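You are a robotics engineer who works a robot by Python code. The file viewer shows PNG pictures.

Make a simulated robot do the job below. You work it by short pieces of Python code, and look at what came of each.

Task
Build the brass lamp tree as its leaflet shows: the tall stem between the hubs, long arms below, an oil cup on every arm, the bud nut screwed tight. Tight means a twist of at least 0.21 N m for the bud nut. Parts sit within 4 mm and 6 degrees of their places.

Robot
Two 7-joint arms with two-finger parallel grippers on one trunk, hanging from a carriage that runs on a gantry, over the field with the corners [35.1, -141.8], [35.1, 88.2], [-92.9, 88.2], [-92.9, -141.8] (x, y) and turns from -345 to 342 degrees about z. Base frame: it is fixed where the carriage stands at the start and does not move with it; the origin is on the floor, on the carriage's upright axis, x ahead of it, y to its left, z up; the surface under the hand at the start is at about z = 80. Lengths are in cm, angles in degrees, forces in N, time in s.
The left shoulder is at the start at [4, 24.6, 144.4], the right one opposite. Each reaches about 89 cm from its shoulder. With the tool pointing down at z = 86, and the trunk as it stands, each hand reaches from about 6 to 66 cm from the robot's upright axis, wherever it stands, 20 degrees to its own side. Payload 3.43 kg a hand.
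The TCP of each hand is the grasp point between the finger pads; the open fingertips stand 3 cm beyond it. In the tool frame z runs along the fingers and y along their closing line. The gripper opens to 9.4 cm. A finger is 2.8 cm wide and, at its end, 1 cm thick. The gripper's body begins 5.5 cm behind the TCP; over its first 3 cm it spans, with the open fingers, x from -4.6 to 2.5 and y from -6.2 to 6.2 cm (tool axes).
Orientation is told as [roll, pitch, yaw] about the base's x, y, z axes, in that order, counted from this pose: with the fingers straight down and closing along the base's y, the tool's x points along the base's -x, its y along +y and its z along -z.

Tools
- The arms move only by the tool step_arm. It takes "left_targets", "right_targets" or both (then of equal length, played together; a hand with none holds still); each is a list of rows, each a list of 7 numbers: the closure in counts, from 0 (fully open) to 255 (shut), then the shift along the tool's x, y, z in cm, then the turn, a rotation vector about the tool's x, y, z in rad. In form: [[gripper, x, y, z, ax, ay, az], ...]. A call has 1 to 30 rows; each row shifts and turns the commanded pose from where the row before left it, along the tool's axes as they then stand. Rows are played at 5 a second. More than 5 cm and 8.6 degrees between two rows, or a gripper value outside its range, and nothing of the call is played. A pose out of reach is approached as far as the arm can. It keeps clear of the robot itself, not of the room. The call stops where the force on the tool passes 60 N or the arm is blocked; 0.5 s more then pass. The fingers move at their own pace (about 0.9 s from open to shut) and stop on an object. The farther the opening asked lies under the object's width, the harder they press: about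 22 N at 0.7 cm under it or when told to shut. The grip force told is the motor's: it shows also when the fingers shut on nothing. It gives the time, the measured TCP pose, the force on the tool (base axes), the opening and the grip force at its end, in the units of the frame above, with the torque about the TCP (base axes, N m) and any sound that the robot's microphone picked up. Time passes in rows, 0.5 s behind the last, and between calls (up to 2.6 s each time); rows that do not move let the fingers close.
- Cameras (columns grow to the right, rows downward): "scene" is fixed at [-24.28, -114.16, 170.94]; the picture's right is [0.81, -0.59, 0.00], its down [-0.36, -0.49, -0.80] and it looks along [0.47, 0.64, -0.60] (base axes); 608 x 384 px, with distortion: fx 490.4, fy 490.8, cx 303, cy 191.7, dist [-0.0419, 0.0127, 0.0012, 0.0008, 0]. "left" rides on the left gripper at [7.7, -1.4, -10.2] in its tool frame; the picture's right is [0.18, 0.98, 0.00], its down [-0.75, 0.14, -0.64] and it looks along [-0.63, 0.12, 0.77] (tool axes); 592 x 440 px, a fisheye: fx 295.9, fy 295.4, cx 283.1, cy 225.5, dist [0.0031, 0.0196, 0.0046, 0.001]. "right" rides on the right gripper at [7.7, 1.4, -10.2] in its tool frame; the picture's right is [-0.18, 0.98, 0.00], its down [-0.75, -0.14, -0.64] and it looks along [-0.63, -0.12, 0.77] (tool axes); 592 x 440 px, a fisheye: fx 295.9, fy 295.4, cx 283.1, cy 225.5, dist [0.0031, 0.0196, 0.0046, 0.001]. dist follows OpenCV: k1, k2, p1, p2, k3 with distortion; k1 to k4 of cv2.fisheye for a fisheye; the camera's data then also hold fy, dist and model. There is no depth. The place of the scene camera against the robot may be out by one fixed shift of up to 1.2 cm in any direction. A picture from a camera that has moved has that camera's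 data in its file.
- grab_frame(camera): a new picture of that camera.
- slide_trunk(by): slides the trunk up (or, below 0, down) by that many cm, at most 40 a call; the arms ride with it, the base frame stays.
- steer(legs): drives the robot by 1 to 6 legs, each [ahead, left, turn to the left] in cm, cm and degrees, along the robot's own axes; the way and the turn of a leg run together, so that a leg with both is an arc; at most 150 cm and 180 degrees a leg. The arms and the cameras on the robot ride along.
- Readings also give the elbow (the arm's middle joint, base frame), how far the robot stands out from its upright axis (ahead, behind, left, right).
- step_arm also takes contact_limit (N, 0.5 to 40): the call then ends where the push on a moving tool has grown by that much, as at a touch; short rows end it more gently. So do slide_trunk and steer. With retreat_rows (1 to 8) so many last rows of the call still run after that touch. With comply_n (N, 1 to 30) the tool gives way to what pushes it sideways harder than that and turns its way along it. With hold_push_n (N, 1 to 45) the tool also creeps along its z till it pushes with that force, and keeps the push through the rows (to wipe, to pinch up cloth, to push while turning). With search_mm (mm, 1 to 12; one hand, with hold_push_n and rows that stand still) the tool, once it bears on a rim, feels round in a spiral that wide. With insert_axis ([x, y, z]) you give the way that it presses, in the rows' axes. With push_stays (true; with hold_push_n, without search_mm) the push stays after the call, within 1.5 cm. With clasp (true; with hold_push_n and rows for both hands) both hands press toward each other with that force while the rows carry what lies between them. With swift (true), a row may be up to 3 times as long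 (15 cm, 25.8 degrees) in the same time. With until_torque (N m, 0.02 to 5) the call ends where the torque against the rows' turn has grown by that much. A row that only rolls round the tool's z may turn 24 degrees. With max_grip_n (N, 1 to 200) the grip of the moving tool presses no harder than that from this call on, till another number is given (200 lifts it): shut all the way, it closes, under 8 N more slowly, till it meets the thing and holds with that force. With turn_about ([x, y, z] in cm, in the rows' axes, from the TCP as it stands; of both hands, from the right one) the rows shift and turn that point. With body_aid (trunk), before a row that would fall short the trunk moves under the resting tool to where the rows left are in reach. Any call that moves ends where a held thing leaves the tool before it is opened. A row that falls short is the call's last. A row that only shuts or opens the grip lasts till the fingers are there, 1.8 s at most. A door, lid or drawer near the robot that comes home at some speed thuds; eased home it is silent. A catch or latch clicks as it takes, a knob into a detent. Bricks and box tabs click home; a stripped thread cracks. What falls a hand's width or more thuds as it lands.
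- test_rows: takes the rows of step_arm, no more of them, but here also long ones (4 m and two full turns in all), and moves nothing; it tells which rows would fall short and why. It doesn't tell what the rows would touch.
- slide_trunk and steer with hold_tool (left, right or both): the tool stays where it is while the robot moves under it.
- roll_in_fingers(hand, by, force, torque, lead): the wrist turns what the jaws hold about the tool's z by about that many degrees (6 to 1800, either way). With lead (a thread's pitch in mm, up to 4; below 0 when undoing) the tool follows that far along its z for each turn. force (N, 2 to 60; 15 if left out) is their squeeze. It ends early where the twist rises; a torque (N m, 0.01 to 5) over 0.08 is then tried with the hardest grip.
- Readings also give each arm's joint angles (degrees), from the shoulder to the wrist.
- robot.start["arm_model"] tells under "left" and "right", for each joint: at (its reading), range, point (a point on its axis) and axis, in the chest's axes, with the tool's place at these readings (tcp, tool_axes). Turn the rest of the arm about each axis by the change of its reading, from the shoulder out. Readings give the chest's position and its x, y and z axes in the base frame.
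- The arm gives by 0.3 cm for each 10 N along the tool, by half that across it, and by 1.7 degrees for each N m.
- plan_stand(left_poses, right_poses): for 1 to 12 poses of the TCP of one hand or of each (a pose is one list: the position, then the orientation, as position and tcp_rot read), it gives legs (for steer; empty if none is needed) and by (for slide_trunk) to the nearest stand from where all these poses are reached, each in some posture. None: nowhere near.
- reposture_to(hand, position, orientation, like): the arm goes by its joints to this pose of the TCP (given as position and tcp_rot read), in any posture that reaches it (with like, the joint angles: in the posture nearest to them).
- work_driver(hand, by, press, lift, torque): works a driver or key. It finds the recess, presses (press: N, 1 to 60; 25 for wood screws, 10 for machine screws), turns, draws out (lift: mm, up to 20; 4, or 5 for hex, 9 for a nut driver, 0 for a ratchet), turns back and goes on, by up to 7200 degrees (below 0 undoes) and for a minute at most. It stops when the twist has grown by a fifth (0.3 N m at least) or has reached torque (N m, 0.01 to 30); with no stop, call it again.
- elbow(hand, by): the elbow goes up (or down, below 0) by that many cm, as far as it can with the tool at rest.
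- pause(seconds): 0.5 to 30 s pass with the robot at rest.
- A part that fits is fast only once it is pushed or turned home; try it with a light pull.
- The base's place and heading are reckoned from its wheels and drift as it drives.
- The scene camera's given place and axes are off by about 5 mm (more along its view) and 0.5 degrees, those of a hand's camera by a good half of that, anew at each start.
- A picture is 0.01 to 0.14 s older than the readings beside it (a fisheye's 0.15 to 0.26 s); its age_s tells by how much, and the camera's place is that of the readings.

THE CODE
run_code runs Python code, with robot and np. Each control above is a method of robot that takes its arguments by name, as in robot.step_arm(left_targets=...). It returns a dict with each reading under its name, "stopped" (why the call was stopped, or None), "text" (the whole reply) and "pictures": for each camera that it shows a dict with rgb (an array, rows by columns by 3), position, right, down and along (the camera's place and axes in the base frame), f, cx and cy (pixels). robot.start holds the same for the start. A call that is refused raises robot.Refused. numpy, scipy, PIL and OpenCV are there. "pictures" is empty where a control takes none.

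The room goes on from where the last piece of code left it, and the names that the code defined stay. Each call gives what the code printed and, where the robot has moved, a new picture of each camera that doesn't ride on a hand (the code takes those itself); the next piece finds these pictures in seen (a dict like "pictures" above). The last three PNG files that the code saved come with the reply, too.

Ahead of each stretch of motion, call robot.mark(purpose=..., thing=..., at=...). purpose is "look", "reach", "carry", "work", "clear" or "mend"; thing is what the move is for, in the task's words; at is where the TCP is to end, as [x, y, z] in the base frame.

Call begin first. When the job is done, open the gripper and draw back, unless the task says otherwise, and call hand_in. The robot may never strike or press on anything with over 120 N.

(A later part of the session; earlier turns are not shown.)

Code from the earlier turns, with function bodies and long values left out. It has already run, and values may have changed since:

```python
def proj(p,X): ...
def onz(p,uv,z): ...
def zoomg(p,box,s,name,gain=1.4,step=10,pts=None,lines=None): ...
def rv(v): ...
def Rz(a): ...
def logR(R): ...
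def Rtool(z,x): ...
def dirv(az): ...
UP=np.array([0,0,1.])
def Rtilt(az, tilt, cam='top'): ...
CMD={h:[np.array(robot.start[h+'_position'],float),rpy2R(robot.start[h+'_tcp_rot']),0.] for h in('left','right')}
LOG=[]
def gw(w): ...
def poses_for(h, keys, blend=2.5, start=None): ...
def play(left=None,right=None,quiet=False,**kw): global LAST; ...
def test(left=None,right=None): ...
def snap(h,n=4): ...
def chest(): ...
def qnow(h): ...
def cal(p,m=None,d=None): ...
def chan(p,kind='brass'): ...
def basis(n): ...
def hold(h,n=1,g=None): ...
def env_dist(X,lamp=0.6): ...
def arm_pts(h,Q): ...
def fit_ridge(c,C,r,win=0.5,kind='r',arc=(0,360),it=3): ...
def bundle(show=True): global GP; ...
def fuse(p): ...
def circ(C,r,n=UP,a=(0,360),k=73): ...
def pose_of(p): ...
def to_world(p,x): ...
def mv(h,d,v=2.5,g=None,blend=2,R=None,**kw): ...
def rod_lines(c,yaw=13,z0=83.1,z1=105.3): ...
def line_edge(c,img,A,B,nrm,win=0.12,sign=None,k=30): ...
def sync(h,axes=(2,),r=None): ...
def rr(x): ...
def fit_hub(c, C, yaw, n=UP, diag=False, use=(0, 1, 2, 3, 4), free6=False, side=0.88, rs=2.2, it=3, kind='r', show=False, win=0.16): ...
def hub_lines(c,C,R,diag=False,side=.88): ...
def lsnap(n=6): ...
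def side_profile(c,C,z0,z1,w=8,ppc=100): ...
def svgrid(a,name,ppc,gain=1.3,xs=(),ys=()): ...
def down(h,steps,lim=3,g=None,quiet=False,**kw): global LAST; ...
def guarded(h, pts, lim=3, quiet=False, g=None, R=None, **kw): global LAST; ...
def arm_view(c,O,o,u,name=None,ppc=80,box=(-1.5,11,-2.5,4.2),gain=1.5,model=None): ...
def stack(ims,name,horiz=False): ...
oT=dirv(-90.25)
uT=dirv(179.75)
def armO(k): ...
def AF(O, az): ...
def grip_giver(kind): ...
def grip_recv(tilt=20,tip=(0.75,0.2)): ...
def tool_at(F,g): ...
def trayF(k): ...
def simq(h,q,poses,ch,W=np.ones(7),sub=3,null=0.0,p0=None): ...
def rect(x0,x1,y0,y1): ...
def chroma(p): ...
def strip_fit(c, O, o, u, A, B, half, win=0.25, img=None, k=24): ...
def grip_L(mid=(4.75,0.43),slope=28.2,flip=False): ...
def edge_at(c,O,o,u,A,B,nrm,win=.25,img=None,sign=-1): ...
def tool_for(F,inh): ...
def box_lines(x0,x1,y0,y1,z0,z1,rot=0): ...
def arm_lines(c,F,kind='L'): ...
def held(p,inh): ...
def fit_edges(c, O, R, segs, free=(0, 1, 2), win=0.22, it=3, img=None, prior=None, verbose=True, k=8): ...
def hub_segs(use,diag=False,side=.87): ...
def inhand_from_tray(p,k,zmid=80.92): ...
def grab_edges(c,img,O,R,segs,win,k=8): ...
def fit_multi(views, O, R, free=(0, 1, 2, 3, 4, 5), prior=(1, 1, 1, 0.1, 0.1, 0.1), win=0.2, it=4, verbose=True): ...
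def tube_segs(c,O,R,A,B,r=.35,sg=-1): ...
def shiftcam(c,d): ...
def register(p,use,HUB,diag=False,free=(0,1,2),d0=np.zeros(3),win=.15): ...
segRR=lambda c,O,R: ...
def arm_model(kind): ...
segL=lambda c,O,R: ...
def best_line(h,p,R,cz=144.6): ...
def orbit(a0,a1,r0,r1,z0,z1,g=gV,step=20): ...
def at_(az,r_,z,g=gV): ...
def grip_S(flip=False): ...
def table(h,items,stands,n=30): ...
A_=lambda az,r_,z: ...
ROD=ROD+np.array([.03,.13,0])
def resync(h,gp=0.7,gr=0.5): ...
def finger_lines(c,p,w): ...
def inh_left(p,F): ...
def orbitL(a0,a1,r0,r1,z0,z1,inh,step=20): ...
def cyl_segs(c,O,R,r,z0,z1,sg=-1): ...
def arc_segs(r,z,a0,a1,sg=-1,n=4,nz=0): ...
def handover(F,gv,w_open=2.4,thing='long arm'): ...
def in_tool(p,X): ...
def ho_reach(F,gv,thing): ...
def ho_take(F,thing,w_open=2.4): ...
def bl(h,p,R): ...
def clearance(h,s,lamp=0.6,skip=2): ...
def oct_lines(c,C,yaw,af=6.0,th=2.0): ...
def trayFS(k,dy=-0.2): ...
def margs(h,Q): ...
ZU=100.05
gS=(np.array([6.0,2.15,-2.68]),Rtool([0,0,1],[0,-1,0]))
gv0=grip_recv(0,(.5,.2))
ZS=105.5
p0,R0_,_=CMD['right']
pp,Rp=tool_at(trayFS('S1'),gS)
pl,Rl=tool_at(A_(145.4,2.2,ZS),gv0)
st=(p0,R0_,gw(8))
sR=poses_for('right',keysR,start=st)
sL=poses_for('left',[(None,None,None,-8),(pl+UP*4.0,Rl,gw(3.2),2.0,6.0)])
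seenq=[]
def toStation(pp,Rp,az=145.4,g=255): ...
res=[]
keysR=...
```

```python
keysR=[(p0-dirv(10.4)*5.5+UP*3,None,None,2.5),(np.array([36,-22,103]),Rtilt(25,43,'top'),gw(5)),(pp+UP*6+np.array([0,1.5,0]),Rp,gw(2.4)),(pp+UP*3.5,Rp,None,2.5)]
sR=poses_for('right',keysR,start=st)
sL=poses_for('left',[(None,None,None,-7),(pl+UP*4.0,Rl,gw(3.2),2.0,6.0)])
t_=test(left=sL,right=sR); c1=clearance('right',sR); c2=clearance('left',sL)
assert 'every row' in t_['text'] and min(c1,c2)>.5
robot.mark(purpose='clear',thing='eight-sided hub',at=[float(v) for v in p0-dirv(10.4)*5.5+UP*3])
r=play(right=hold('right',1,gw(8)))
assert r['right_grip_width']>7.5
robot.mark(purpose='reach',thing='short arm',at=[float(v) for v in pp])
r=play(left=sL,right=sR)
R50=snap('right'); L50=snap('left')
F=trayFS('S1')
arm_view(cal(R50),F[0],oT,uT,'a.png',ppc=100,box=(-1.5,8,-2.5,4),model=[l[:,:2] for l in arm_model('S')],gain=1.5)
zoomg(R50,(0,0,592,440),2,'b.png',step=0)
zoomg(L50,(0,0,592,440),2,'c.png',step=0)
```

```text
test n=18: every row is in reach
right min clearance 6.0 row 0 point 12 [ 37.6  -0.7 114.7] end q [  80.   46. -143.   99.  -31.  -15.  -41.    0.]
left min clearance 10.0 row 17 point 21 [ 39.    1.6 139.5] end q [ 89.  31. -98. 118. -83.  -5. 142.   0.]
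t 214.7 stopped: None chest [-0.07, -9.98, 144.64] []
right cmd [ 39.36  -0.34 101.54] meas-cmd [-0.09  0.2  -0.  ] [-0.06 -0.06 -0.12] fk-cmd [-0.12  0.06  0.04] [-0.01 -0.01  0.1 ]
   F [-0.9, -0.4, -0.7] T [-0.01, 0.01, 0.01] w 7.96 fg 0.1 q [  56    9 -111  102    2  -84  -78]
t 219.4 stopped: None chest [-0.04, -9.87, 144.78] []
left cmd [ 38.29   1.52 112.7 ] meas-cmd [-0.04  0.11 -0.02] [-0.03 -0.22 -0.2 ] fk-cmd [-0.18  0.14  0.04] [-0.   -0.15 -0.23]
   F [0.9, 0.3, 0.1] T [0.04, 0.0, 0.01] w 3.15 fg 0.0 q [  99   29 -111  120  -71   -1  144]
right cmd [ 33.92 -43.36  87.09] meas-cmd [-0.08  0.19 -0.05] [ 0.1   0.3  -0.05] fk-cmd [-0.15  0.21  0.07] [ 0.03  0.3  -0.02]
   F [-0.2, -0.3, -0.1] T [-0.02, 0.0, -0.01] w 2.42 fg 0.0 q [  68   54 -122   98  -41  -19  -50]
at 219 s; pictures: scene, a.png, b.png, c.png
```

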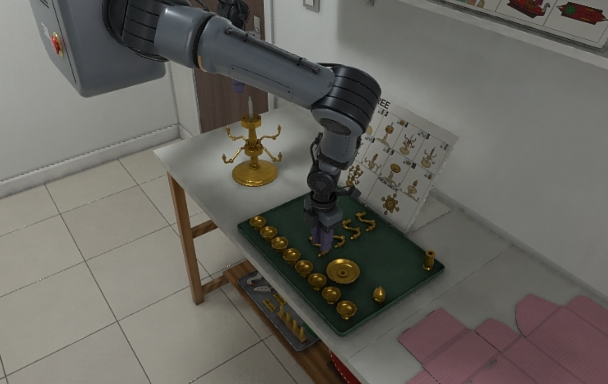

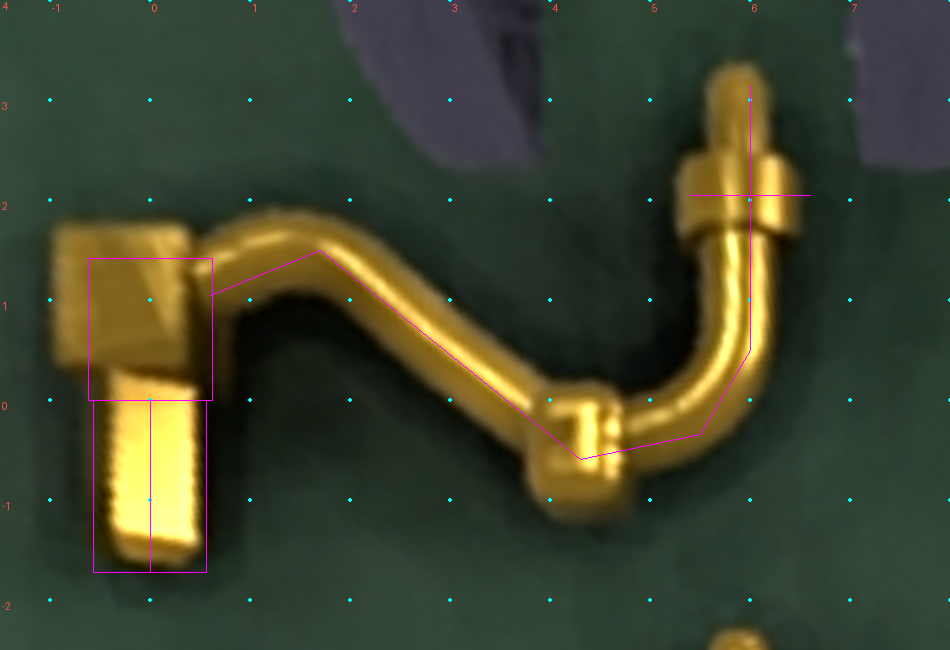

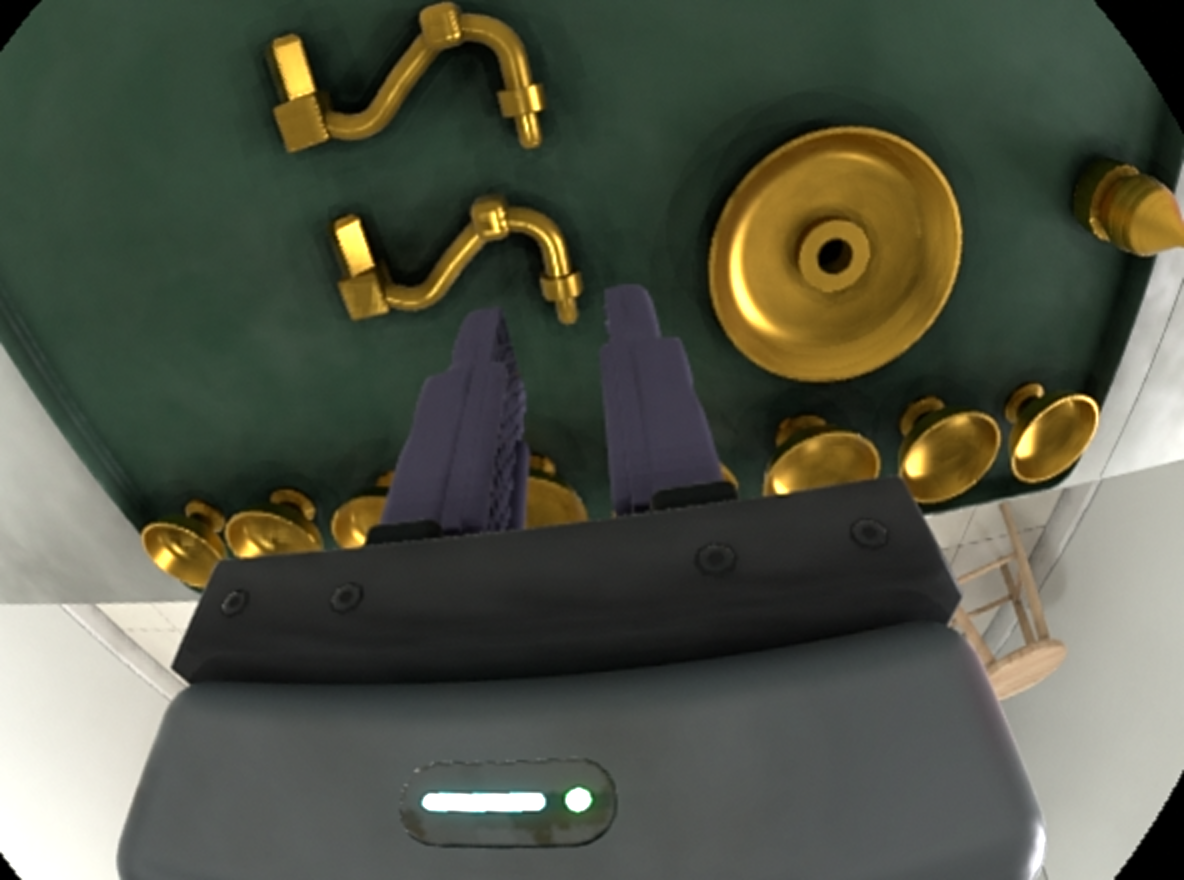

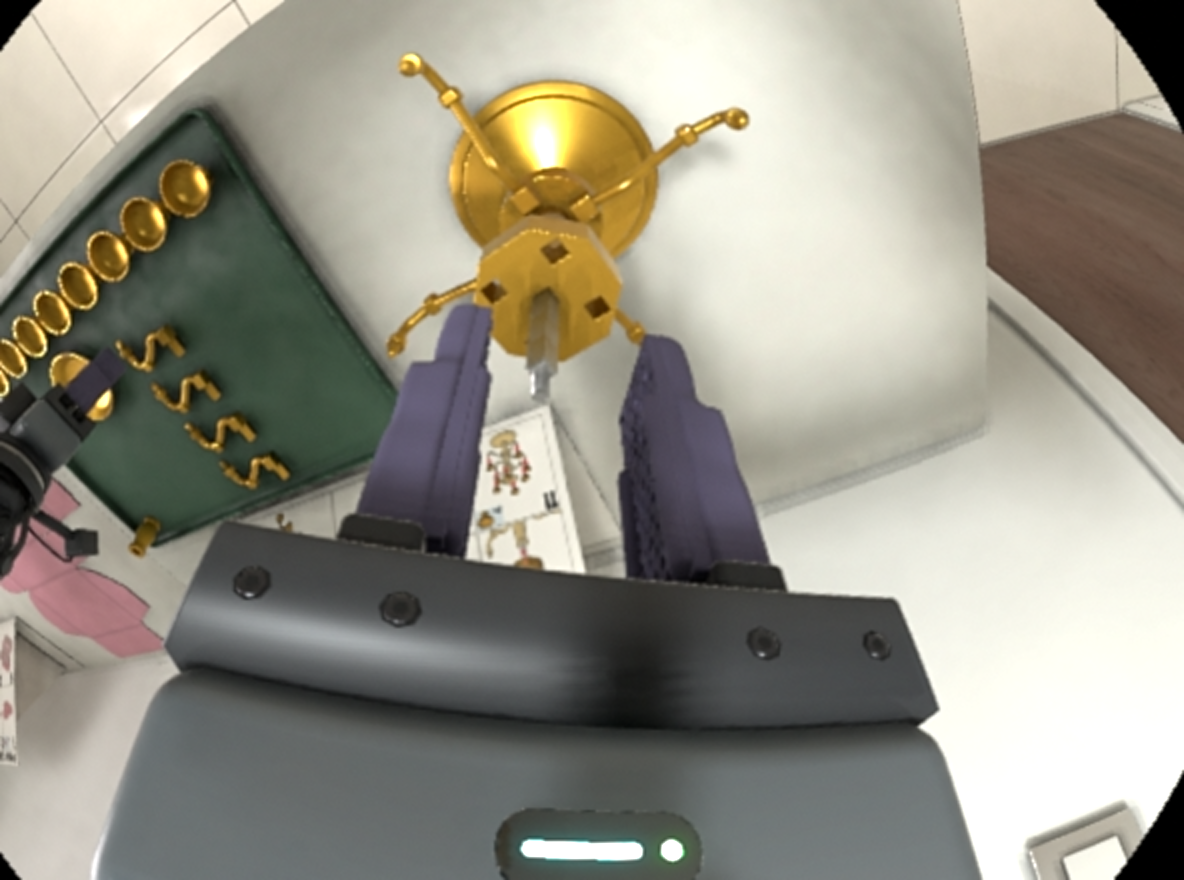

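```python
def ucyl(c,O,R,o,r,u0,u1,sg=-1):
    return tube_segs(c,O,R,(o,u0),(o,u1),r,sg)
def box_sil(c,O,R,sg=-1):
    # outline edges of the block as seen from the camera
    v=R.T@(c['position']-O); lo=np.array([-.6,0,-.6]); hi=np.array([.6,1.4,.6]); out=[]
    vis=lambda a,s:(v[a]>hi[a]) if s>0 else (v[a]<lo[a])
    for e in range(3):
        a,b=[i for i in range(3) if i!=e]
        for sa in(-1,1):
            for sb in(-1,1):
                if vis(a,sa)!=vis(b,sb):
                    A=np.zeros(3); A[a]=hi[a] if sa>0 else lo[a]; A[b]=hi[b] if sb>0 else lo[b]; B=A.copy(); A[e]=lo[e]+.2; B[e]=hi[e]-.2
                    N=np.zeros(3); N[a]=sa; N[b]=sb; out.append((A,B,N/np.sqrt(2),sg,(e,a,sa,b,sb)))
    return out
SL=[(2.3,0.98),(3.4,0.08)]
def S_segs(c,O,R,sg=-1,tip=True):
    out=[s[:4] for s in box_sil(c,O,R,sg) if (s[0][0]<-.5 and s[1][0]<-.5) or (s[0][1]>1.3 and s[1][1]>1.3 and s[4][0]==0)]
    out+=tube_segs(c,O,R,*SL,.35,sg)
    if tip: out+=ucyl(c,O,R,6,.35,.6,1.1,sg)+ucyl(c,O,R,6,.6,1.5,1.95,sg)+ucyl(c,O,R,6,.3,2.45,2.9,sg)
    return out
def seg_lines(c,O,R,segs): return [proj(c,O+np.array([s[0],s[1]])@R.T) for s in segs]
c=cal(R50); img=np.minimum(chan(c,'r'),90)
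F=trayFS('S1'); O=F[0]+F[1]@np.array([-.13,.25,0])
O1,M1=fit_multi([(c,img,S_segs)],O,F[1],free=(0,1,5),win=.25)
F2=trayFS('S2'); O2,M2=fit_multi([(c,img,S_segs)],F2[0]+F[1]@np.array([-.13,.25,0]),F[1],free=(0,1,5),win=.25)
print(O1,O2)
zoomg(R50,(120,0,310,175),6,'a.png',lines=seg_lines(c,O1,M1,S_segs(c,O1,M1))+seg_lines(c,O2,M2,S_segs(c,O2,M2))+arm_lines(c,(O1,M1),'S')[12:24]+arm_lines(c,(O2,M2),'S')[12:24],step=0)
arm_view(c,O1,M1[:,0],M1[:,1],'b.png',ppc=100,box=(-1.5,8,-2.5,4),gain=1.5)
```

```text
fit [ 0.02 -0.14  0.    0.    0.    0.87] res 0.25
    [0.2, 0.7, 0.5, -0.6, -0.2, -0.3, 0.2, -0.1, 0.9, 0.1, -0.2]
fit [ 0.11 -0.14  0.    0.    0.    0.58] res 0.22
    [0.1, 0.9, -0.3, -0.2, -0.3, 0.4, 0.1, 1.3, 0.2, 0.1]
[ 35.99 -37.27  80.91] [ 41.54 -37.3   80.91]
at 219 s; pictures: a.png, b.png
```

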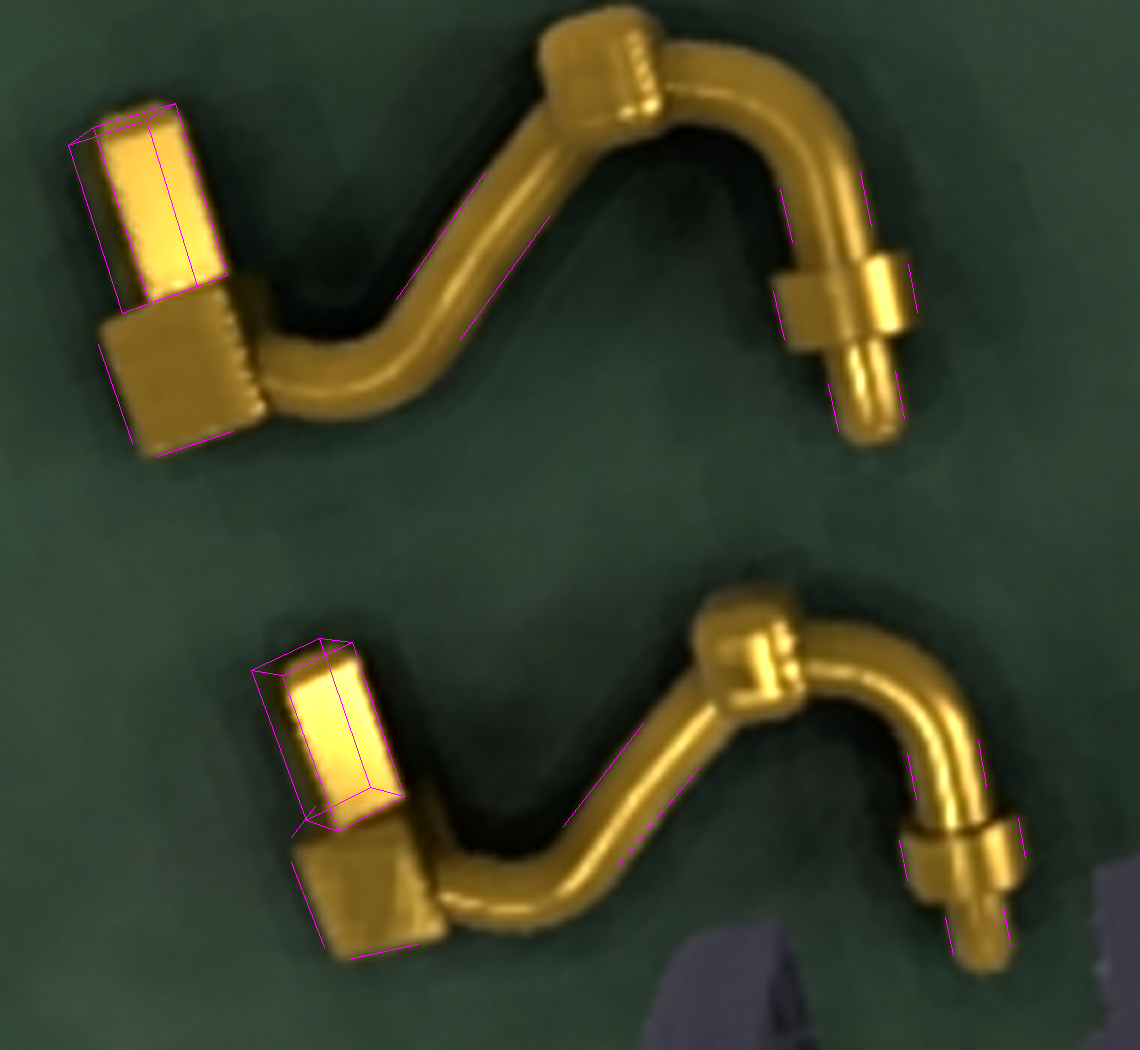

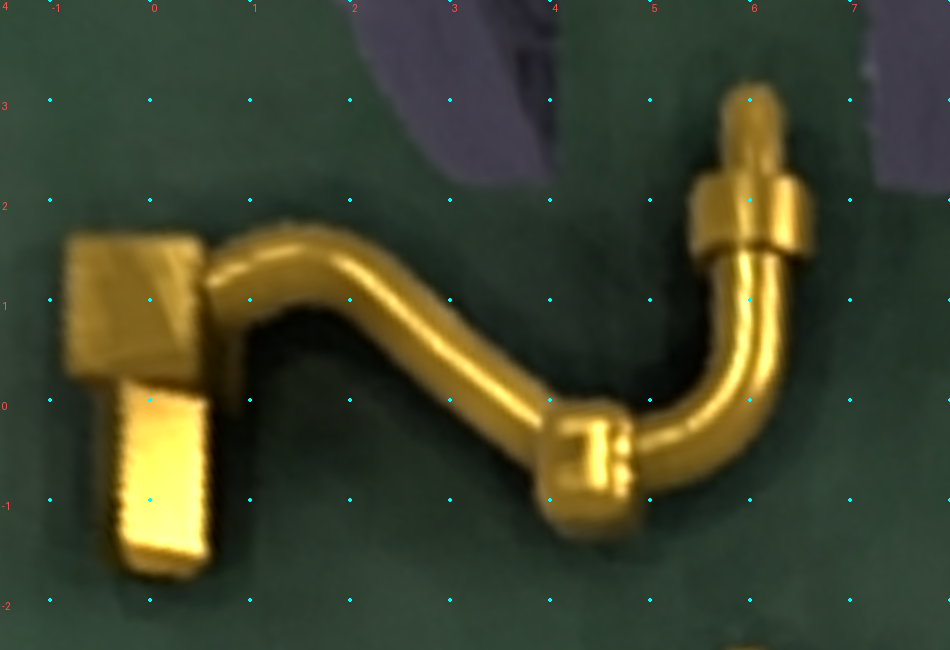

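```python
def pick_S(P,O,M):
    t,R=pose_of(P); CMD['right'][0]=t.copy(); CMD['right'][1]=rv(logR(R@CMD['right'][1].T)*.7)@CMD['right'][1]
    tg=O+M@np.array([6,1.7,0])+uT*.45; tg[2]=83.59; Rg=tool_at(trayFS('S1'),gS)[1]
    robot.mark(purpose='reach',thing='short arm',at=[float(v) for v in tg])
    r=play(right=poses_for('right',[(tg+UP*.8,Rg,None,1.5),(tg,Rg,None,.5)],blend=1.0),contact_limit=5)
    assert not r['stopped']
    r=play(right=hold('right',1,255))
    P2=snap('right'); c=cal(P2); img=np.minimum(chan(c,'r'),90)
    O_,M_=fit_multi([(c,img,lambda c,O,R:S_segs(c,O,R,tip=False)+ucyl(c,O,R,6,.35,.3,.8))],O,M,free=(0,1,5),win=.25)
    t,R=pose_of(P2); inh=(R.T@(O_-t),R.T@M_); print('in hand',inh[0],np.degrees(logR(inh[1]@gS[1])))
    zoomg(P2,(100,0,330,200),5,'a.png',lines=seg_lines(c,O_,M_,S_segs(c,O_,M_))+arm_lines(c,(O_,M_),'S')[:24],step=0)
    return P2,inh
R51,inhS=pick_S(R50,O1,M1)
```

```text
t 221.3 stopped: None chest [-0.04, -9.87, 144.78] []
right cmd [ 33.72 -43.23  83.59] meas-cmd [ 0.03 -0.07 -0.08] [ 0.1   0.3  -0.05] fk-cmd [-0.1  -0.01 -0.06] [ 0.02  0.33 -0.03]
   F [-0.5, 0.5, -0.5] T [0.0, -0.04, 0.02] w 2.42 fg 0.0 q [  63   50 -122   92  -37  -18  -52]
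t 222.3 stopped: None chest [-0.04, -9.87, 144.78] []
right cmd [ 33.72 -43.23  83.59] meas-cmd [ 0.04 -0.1  -0.09] [ 0.2  -0.2  -0.05] fk-cmd [-0.18 -0.06  0.01] [ 0.05 -0.1   0.07]
   F [0.0, 0.2, -0.4] T [-0.01, 0.0, 0.01] w 1.09 fg 22.3 q [  63   50 -122   92  -36  -18  -52]
fit [ 0.08  0.1   0.    0.    0.   -1.27] res 0.41
    [0.5, -0.0, 0.4, -0.4, -0.4, 0.5, 1.3]
in hand [ 2.16 -5.98  2.68] [-0.12 -0.17 -0.39]
at 222 s; pictures: scene, a.png
```

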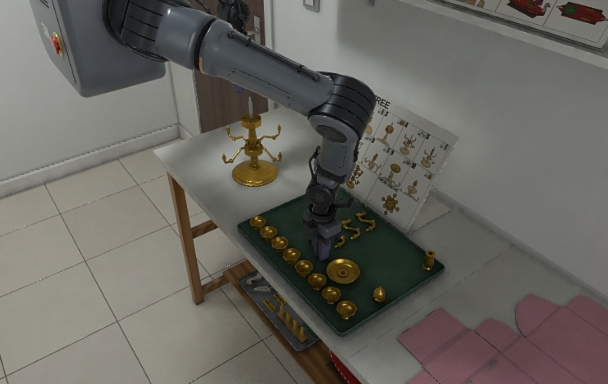

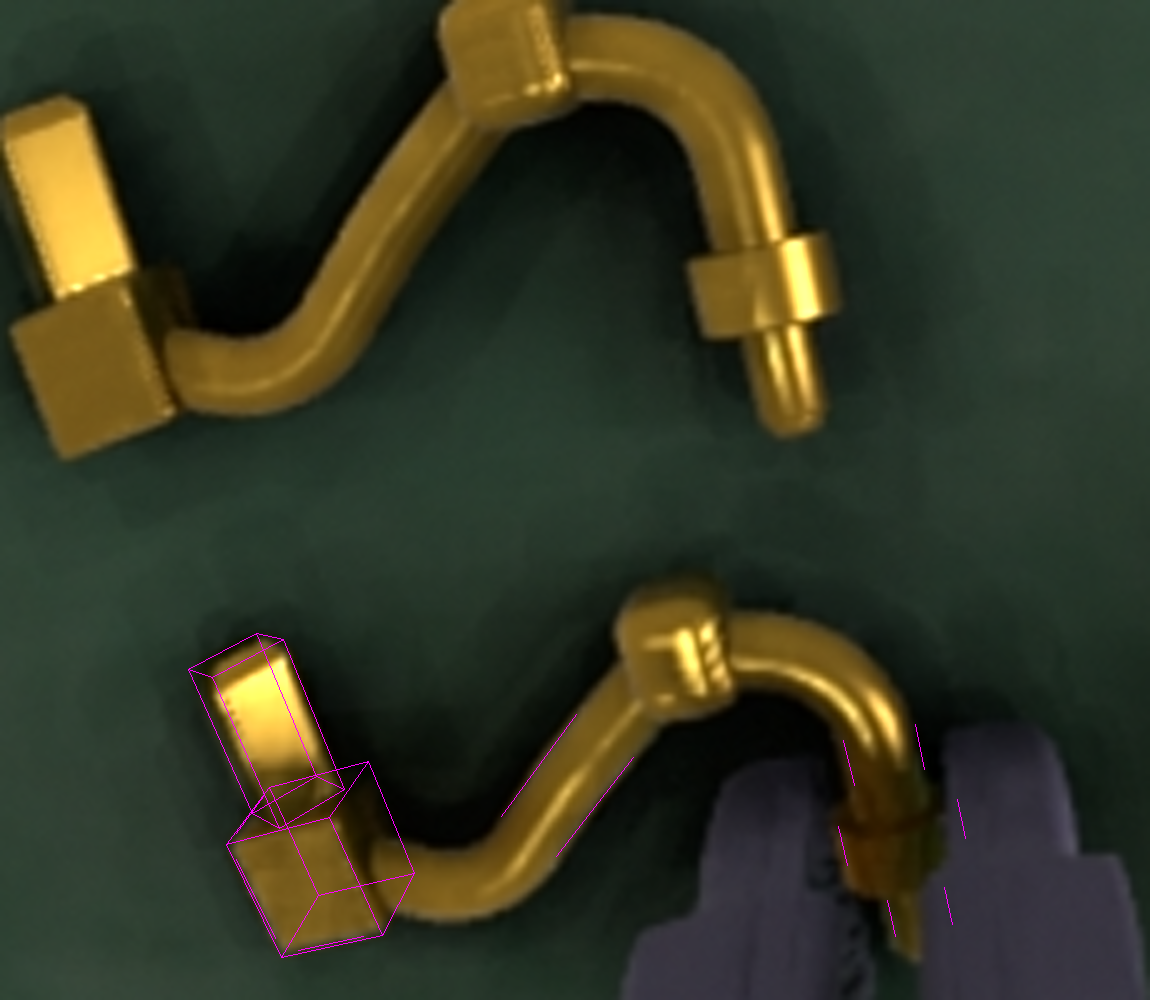

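```python
def arm_cloud(F,kind):
    pth=np.array([(0,-1.5),(0,1.0),(2.55,1.66),(6.95,-.68),(8.8,-.35),(9.5,.5),(9.5,2.9)] if kind=='L' else [(0,-1.5),(0,1.0),(1.7,1.5),(4.3,-.7),(5.5,-.35),(6,.5),(6,2.9)])
    P=np.concatenate([np.linspace(a,b,5) for a,b in zip(pth[:-1],pth[1:])]); return np.c_[F[0]+np.c_[P,0*P[:,0]]@F[1].T,np.full(len(P),.55)]
LAMP=[arm_cloud(A_(10.4+90*k,2.2,90.05),'L') for k in range(4)]+[np.array([[*(ROD+dirv(a)*2.2+UP*z),1.0] for a in range(0,360,30) for z in(89,99.05)])]
_env0=env_dist if '_env0' not in globals() else _env0
def env_dist(X,lamp=0.6):
    P=np.concatenate(LAMP); d=(np.linalg.norm(X[...,None,:]-P[:,:3],axis=-1)-P[:,3]).min(-1)
    return np.minimum(d,_env0(X,lamp))
def load_clear(s,inh,skip=3):
    D=[]
    for p,R,_ in s[skip:]:
        Cc=arm_cloud((p+R@inh[0],R@inh[1]),'S'); D.append((env_dist(Cc[:,:3])-Cc[:,3]).min())
    print('load clearance',np.round(D,1)); return min(D)
def path_station(inh,az=145.4,z=ZS):
    p0,R0_,_=CMD['right']; pe,Re=tool_for(A_(az,2.2,z),inh); Re=tool_at(A_(az,2.2,z),gS)[1]; pe=A_(az,2.2,z)[0]-Re@inh[0]
    Rm=rv(logR(Re@R0_.T)*0.45)@R0_
    return poses_for('right',[(p0+UP*4,None,None,2.5),(np.array([32,-24,103]),Rm,None),(pe-Re[:,2]*7+UP*.8,Re,None),(pe,Re,None,2.0)]),pe
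s,pe=path_station(inhS)
t_=test(right=s); c1=clearance('right',s); c2=load_clear(s,inhS)
assert 'every row' in t_['text'] and min(c1,c2)>.5
robot.mark(purpose='carry',thing='short arm',at=[float(v) for v in pe])
r=play(right=s)
R52=snap('right'); L52=snap('left')
Fh=held(R52,inhS); print(Fh[0],A_(145.4,2.2,ZS)[0])
zoomg(R52,(0,0,400,300),3,'a.png',lines=arm_lines(cal(R52),Fh,'S')+rod_lines(cal(R52),10.4,100,105.3),step=0)
zoomg(L52,(180,0,400,260),4,'b.png',lines=arm_lines(cal(L52),Fh,'S')+hub_lines(cal(L52),np.r_[ROD[:2],ZU],Rz(10.4),True),step=0)
```

```text
test n=26: every row is in reach
right min clearance 4.3 row 25 point 12 [27.  -5.2 98.7] end q [ 22.  27. -93. 107.  35.  -3.  23.   0.]
load clearance [ 6.3  8.1 10.  11.8 13.6 13.5 12.7 12.2 11.8 11.3 11.1 11.  10.7  9.6  8.4  7.4  6.7  5.9  4.5  2.8  1.5  1.1  1. ]
t 227.9 stopped: None chest [0.0, -9.96, 144.6] []
right cmd [ 32.26   2.43 107.66] meas-cmd [0.08 0.18 0.11] [-0.1  -0.01 -0.2 ] fk-cmd [0.08 0.02 0.01] [-0.15 -0.03 -0.2 ]
   F [-0.1, 0.3, -0.6] T [0.01, 0.02, -0.02] w 1.09 fg 22.0 q [ 22  27 -93 107  35  -4  22]
[ 38.76   1.29 105.55] [ 38.7    1.24 105.5 ]
at 228 s; pictures: scene, a.png, b.png
```

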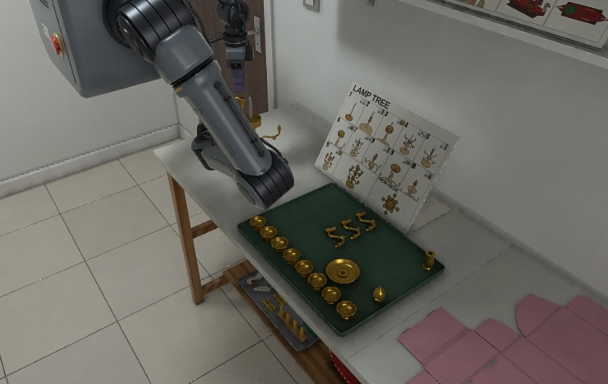

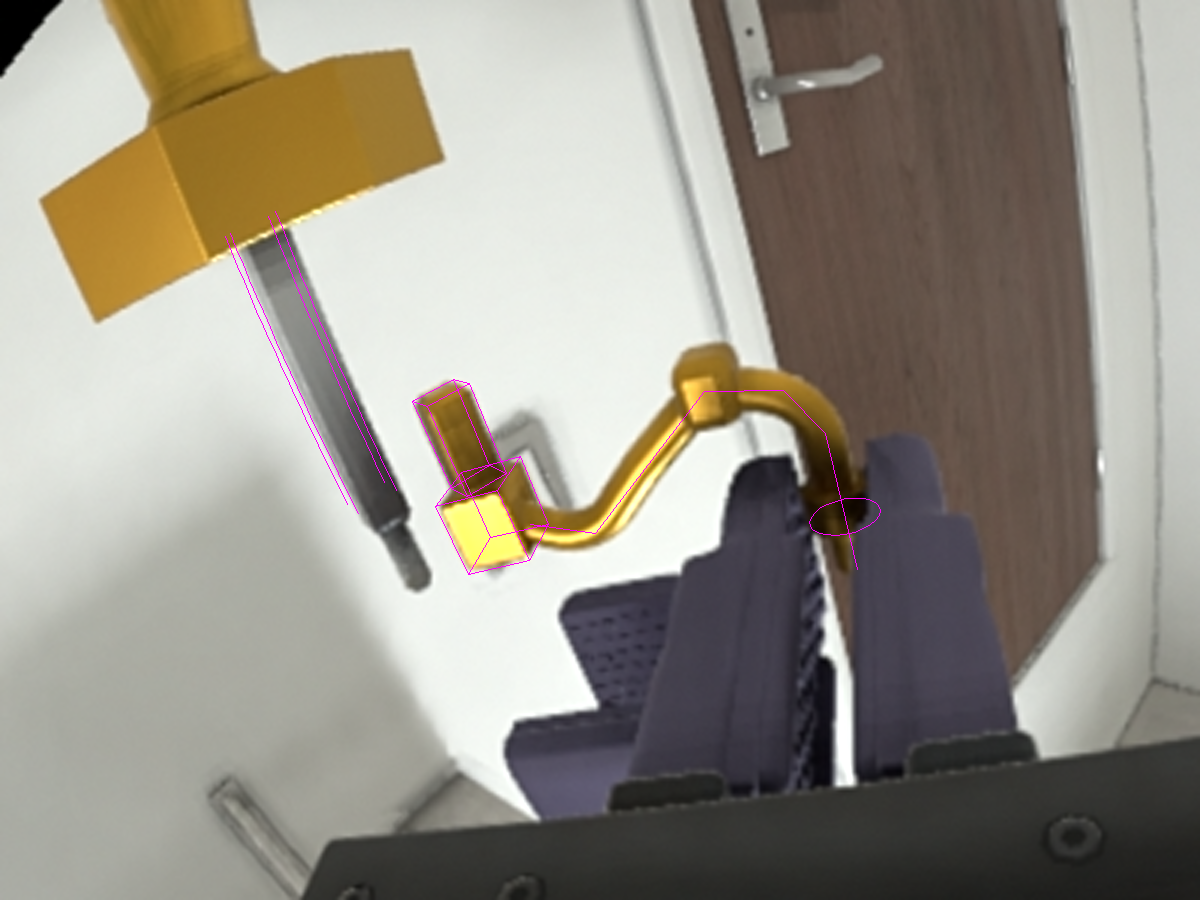

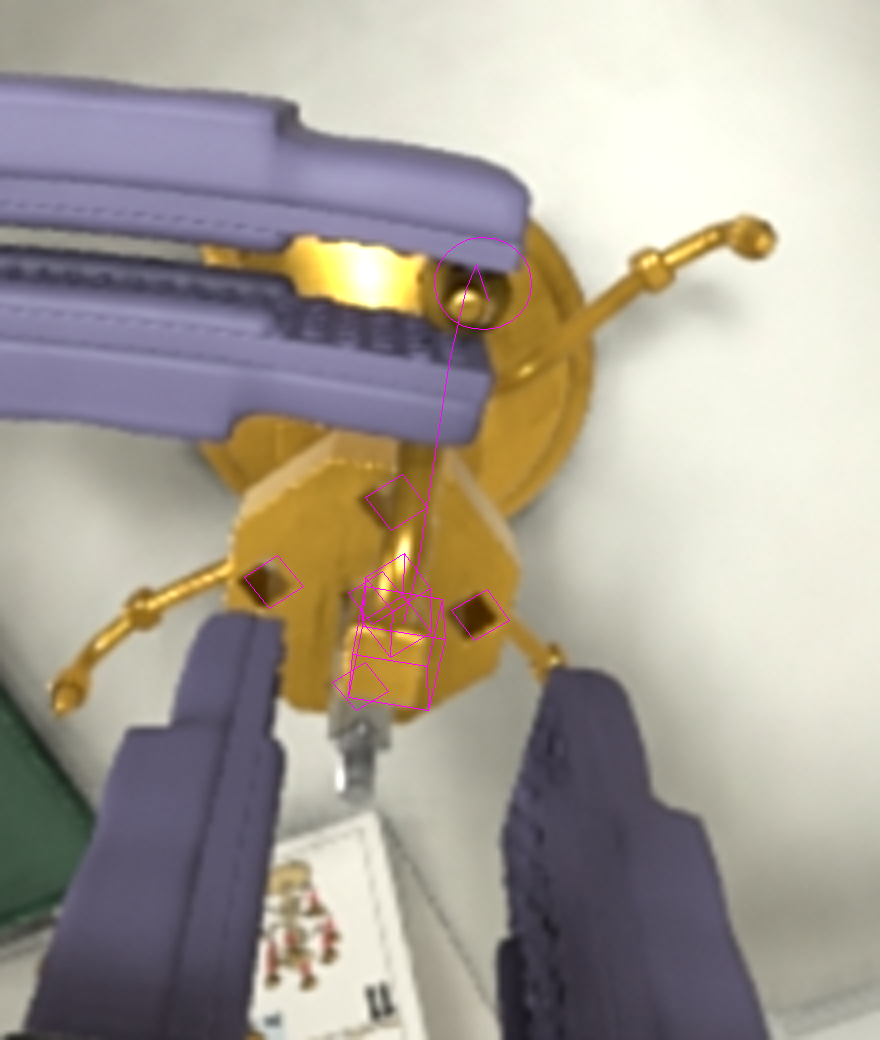

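```python
def prism_sil(c,O,R,poly,z0,z1,sg=0,vert=True,top=True,bot=True,m=.18):
    v=R.T@(c['position']-O); P=np.c_[poly,np.zeros(len(poly))]; n=len(P); out=[]
    Nf=[np.cross(P[(i+1)%n]-P[i],UP) for i in range(n)]; Nf=[x/np.linalg.norm(x) for x in Nf]; vis=[(v-P[i])@Nf[i]>0 for i in range(n)]
    for i in range(n):
        if vert and vis[i]!=vis[i-1]:
            N=Nf[i]+Nf[i-1]; out.append((P[i]+UP*(z0+m),P[i]+UP*(z1-m),N/np.linalg.norm(N),sg))
        A,B=P[i],P[(i+1)%n]; t=(B-A)/np.linalg.norm(B-A)
        if top and vis[i]!=(v[2]>z1): out.append((A+t*m+UP*z1,B-t*m+UP*z1,(Nf[i]+UP)/2**.5,sg))
        if bot and vis[i]!=(v[2]<z0): out.append((A+t*m+UP*z0,B-t*m+UP*z0,(Nf[i]-UP)/2**.5,sg))
    return out
OCT=lambda af=6.0:np.array([dirv(22.5+45*k)[:2]*af/2/np.cos(np.radians(22.5)) for k in range(8)])
SQ=np.array([dirv(45+90*k)[:2]*.566 for k in range(4)])
HUBU=(np.r_[ROD[:2],ZU],Rz(10.4))
def lamp_side(c,O,R): return prism_sil(c,O,R,OCT(),-2,0,sg=1,bot=False,m=.3)+prism_sil(c,O,R,SQ,1,4.0,sg=1,top=False,bot=False)
c=cal(R52); imgb=np.asarray(R52['rgb'])[...,2].astype(np.float32)
Ol,Rl_=fit_multi([(c,imgb,lamp_side)],HUBU[0],HUBU[1],free=(0,1,2,3,4),prior=(1,1,1,.5,.5,.5),win=.45,it=5)
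print(Ol-HUBU[0])
zoomg(R52,(0,0,200,220),5,'a.png',lines=seg_lines(c,Ol,Rl_,lamp_side(c,Ol,Rl_)),pts=proj(c,Ol+Rl_@(UP*6.98)),step=0)
cl=cal(L52); O_,R_=fit_edges(cl,HUBU[0],HUBU[1],hub_segs((1,3),True),win=.25,free=(0,1,2,5),prior=(1,1,3,1,1,.3)); print(O_-HUBU[0])
zoomg(L52,(220,100,330,210),9,'b.png',lines=hub_lines(cl,O_,R_,True)+oct_lines(cl,O_,10.4),step=0)
```

```text
fit [0.19 0.15 0.23 0.15 0.16 0.  ] res 0.21
    [0.6, 0.1, -0.2, 0.2, -0.2, -0.2, 0.7, 0.3, -0.2]
[0.16 0.18 0.23]
fit shift [-0.06 -0.2  -0.08  0.    0.    0.41] bias -0.19 res 0.11 62
[-0.02 -0.21 -0.08]
at 228 s; pictures: a.png, b.png
```

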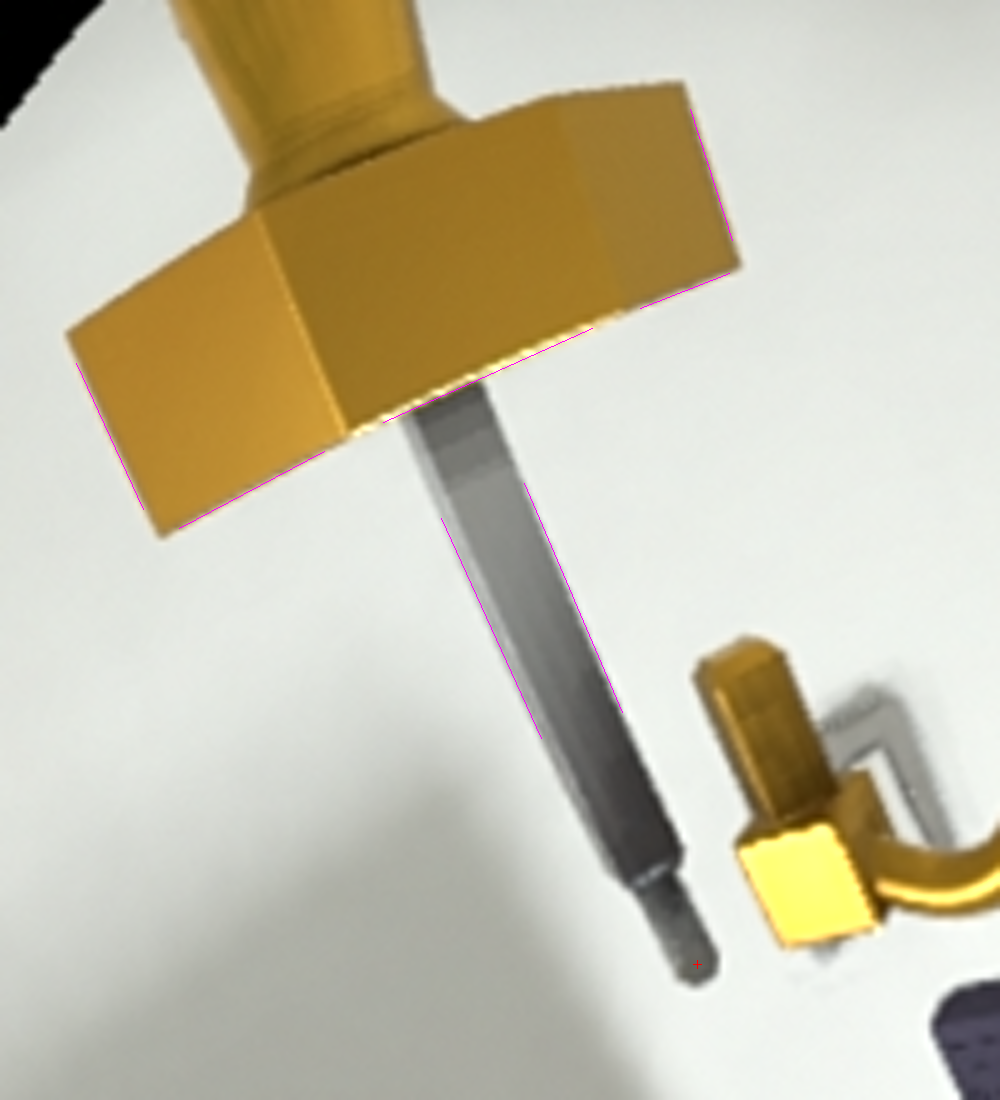

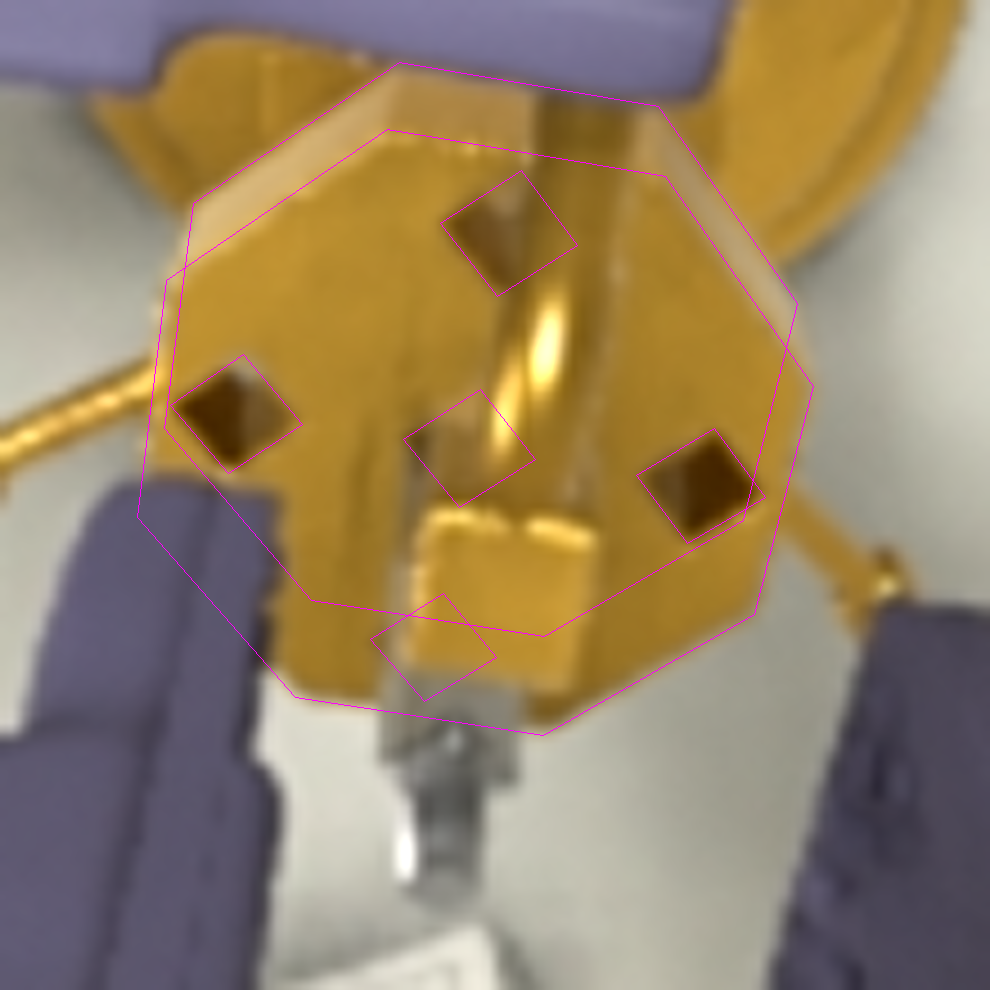

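```python
dR=Ol-HUBU[0]; dL=O_-HUBU[0]
Fl=(Fh[0]-dR+dL,Fh[1])
top=Fl[0]+Fl[1]@np.array([0,1.4,0]); print(proj(cl,top),onz(cl,(275.7,166.6),top[2])-top)
def top_segs(c,O,R): 
    return [(np.array([-.4,1.4,s*.6]),np.array([.4,1.4,s*.6]),np.array([0,0,s*1.]),0) for s in(1,-1)]+[(np.array([-.6,1.4,-.4]),np.array([-.6,1.4,.4]),np.array([-1.,0,0]),0)]
zoomg(L52,(240,130,310,200),12,'b.png',lines=arm_lines(cl,Fl,'S')[:12],step=0)
```

```text
[271.64 164.1 ] [0.26 0.15 0.  ]
at 228 s; pictures: b.png
```

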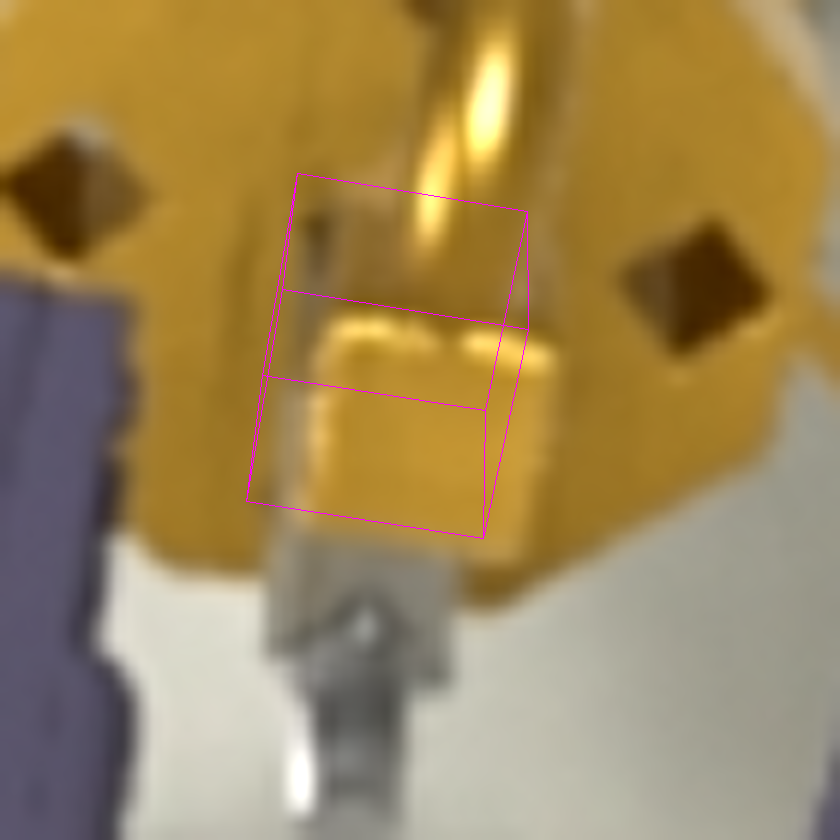

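```python
gv0=grip_recv(0,(.5,.3))
Fl=(Fl[0]+np.array([.26,.15,.03]),AF(ROD,145.4)[1])
def rebase(h,P,gr=.7):
    t,R=pose_of(P); CMD[h][0]=t.copy(); CMD[h][1]=rv(logR(R@CMD[h][1].T)*gr)@CMD[h][1]
rebase('left',L52)
pv,Rv=tool_at(Fl,gv0)
robot.mark(purpose='reach',thing='short arm',at=[float(v) for v in pv])
r=play(left=poses_for('left',[(pv+UP*1.8,Rv,None,1.5),(pv,None,None,1)],blend=1.5))
R53=snap('right'); L53=snap('left'); cl=cal(L53); c=cal(R53)
zoomg(R53,(0,0,400,300),3,'a.png',step=0)
t,R=pose_of(L53); Fn=(t-R@(gv0[1].T@gv0[0]),R@gv0[1].T)
zoomg(L53,(220,90,340,210),8,'b.png',lines=arm_lines(cl,Fn,'S')[:12]+finger_lines(cl,L53,L53['w']),step=0)
```

```text
t 229.3 stopped: None chest [0.0, -9.96, 144.6] []
left cmd [ 38.42   1.33 108.56] meas-cmd [-0.01  0.03 -0.  ] [-0.03 -0.22 -0.2 ] fk-cmd [ 0.14 -0.06  0.08] [-0.05 -0.21 -0.09]
   F [-0.1, -0.2, -0.4] T [-0.03, -0.02, -0.03] w 3.15 fg 0.1 q [  95   27 -114  116  -69   -6  142]
at 229 s; pictures: scene, a.png, b.png
```

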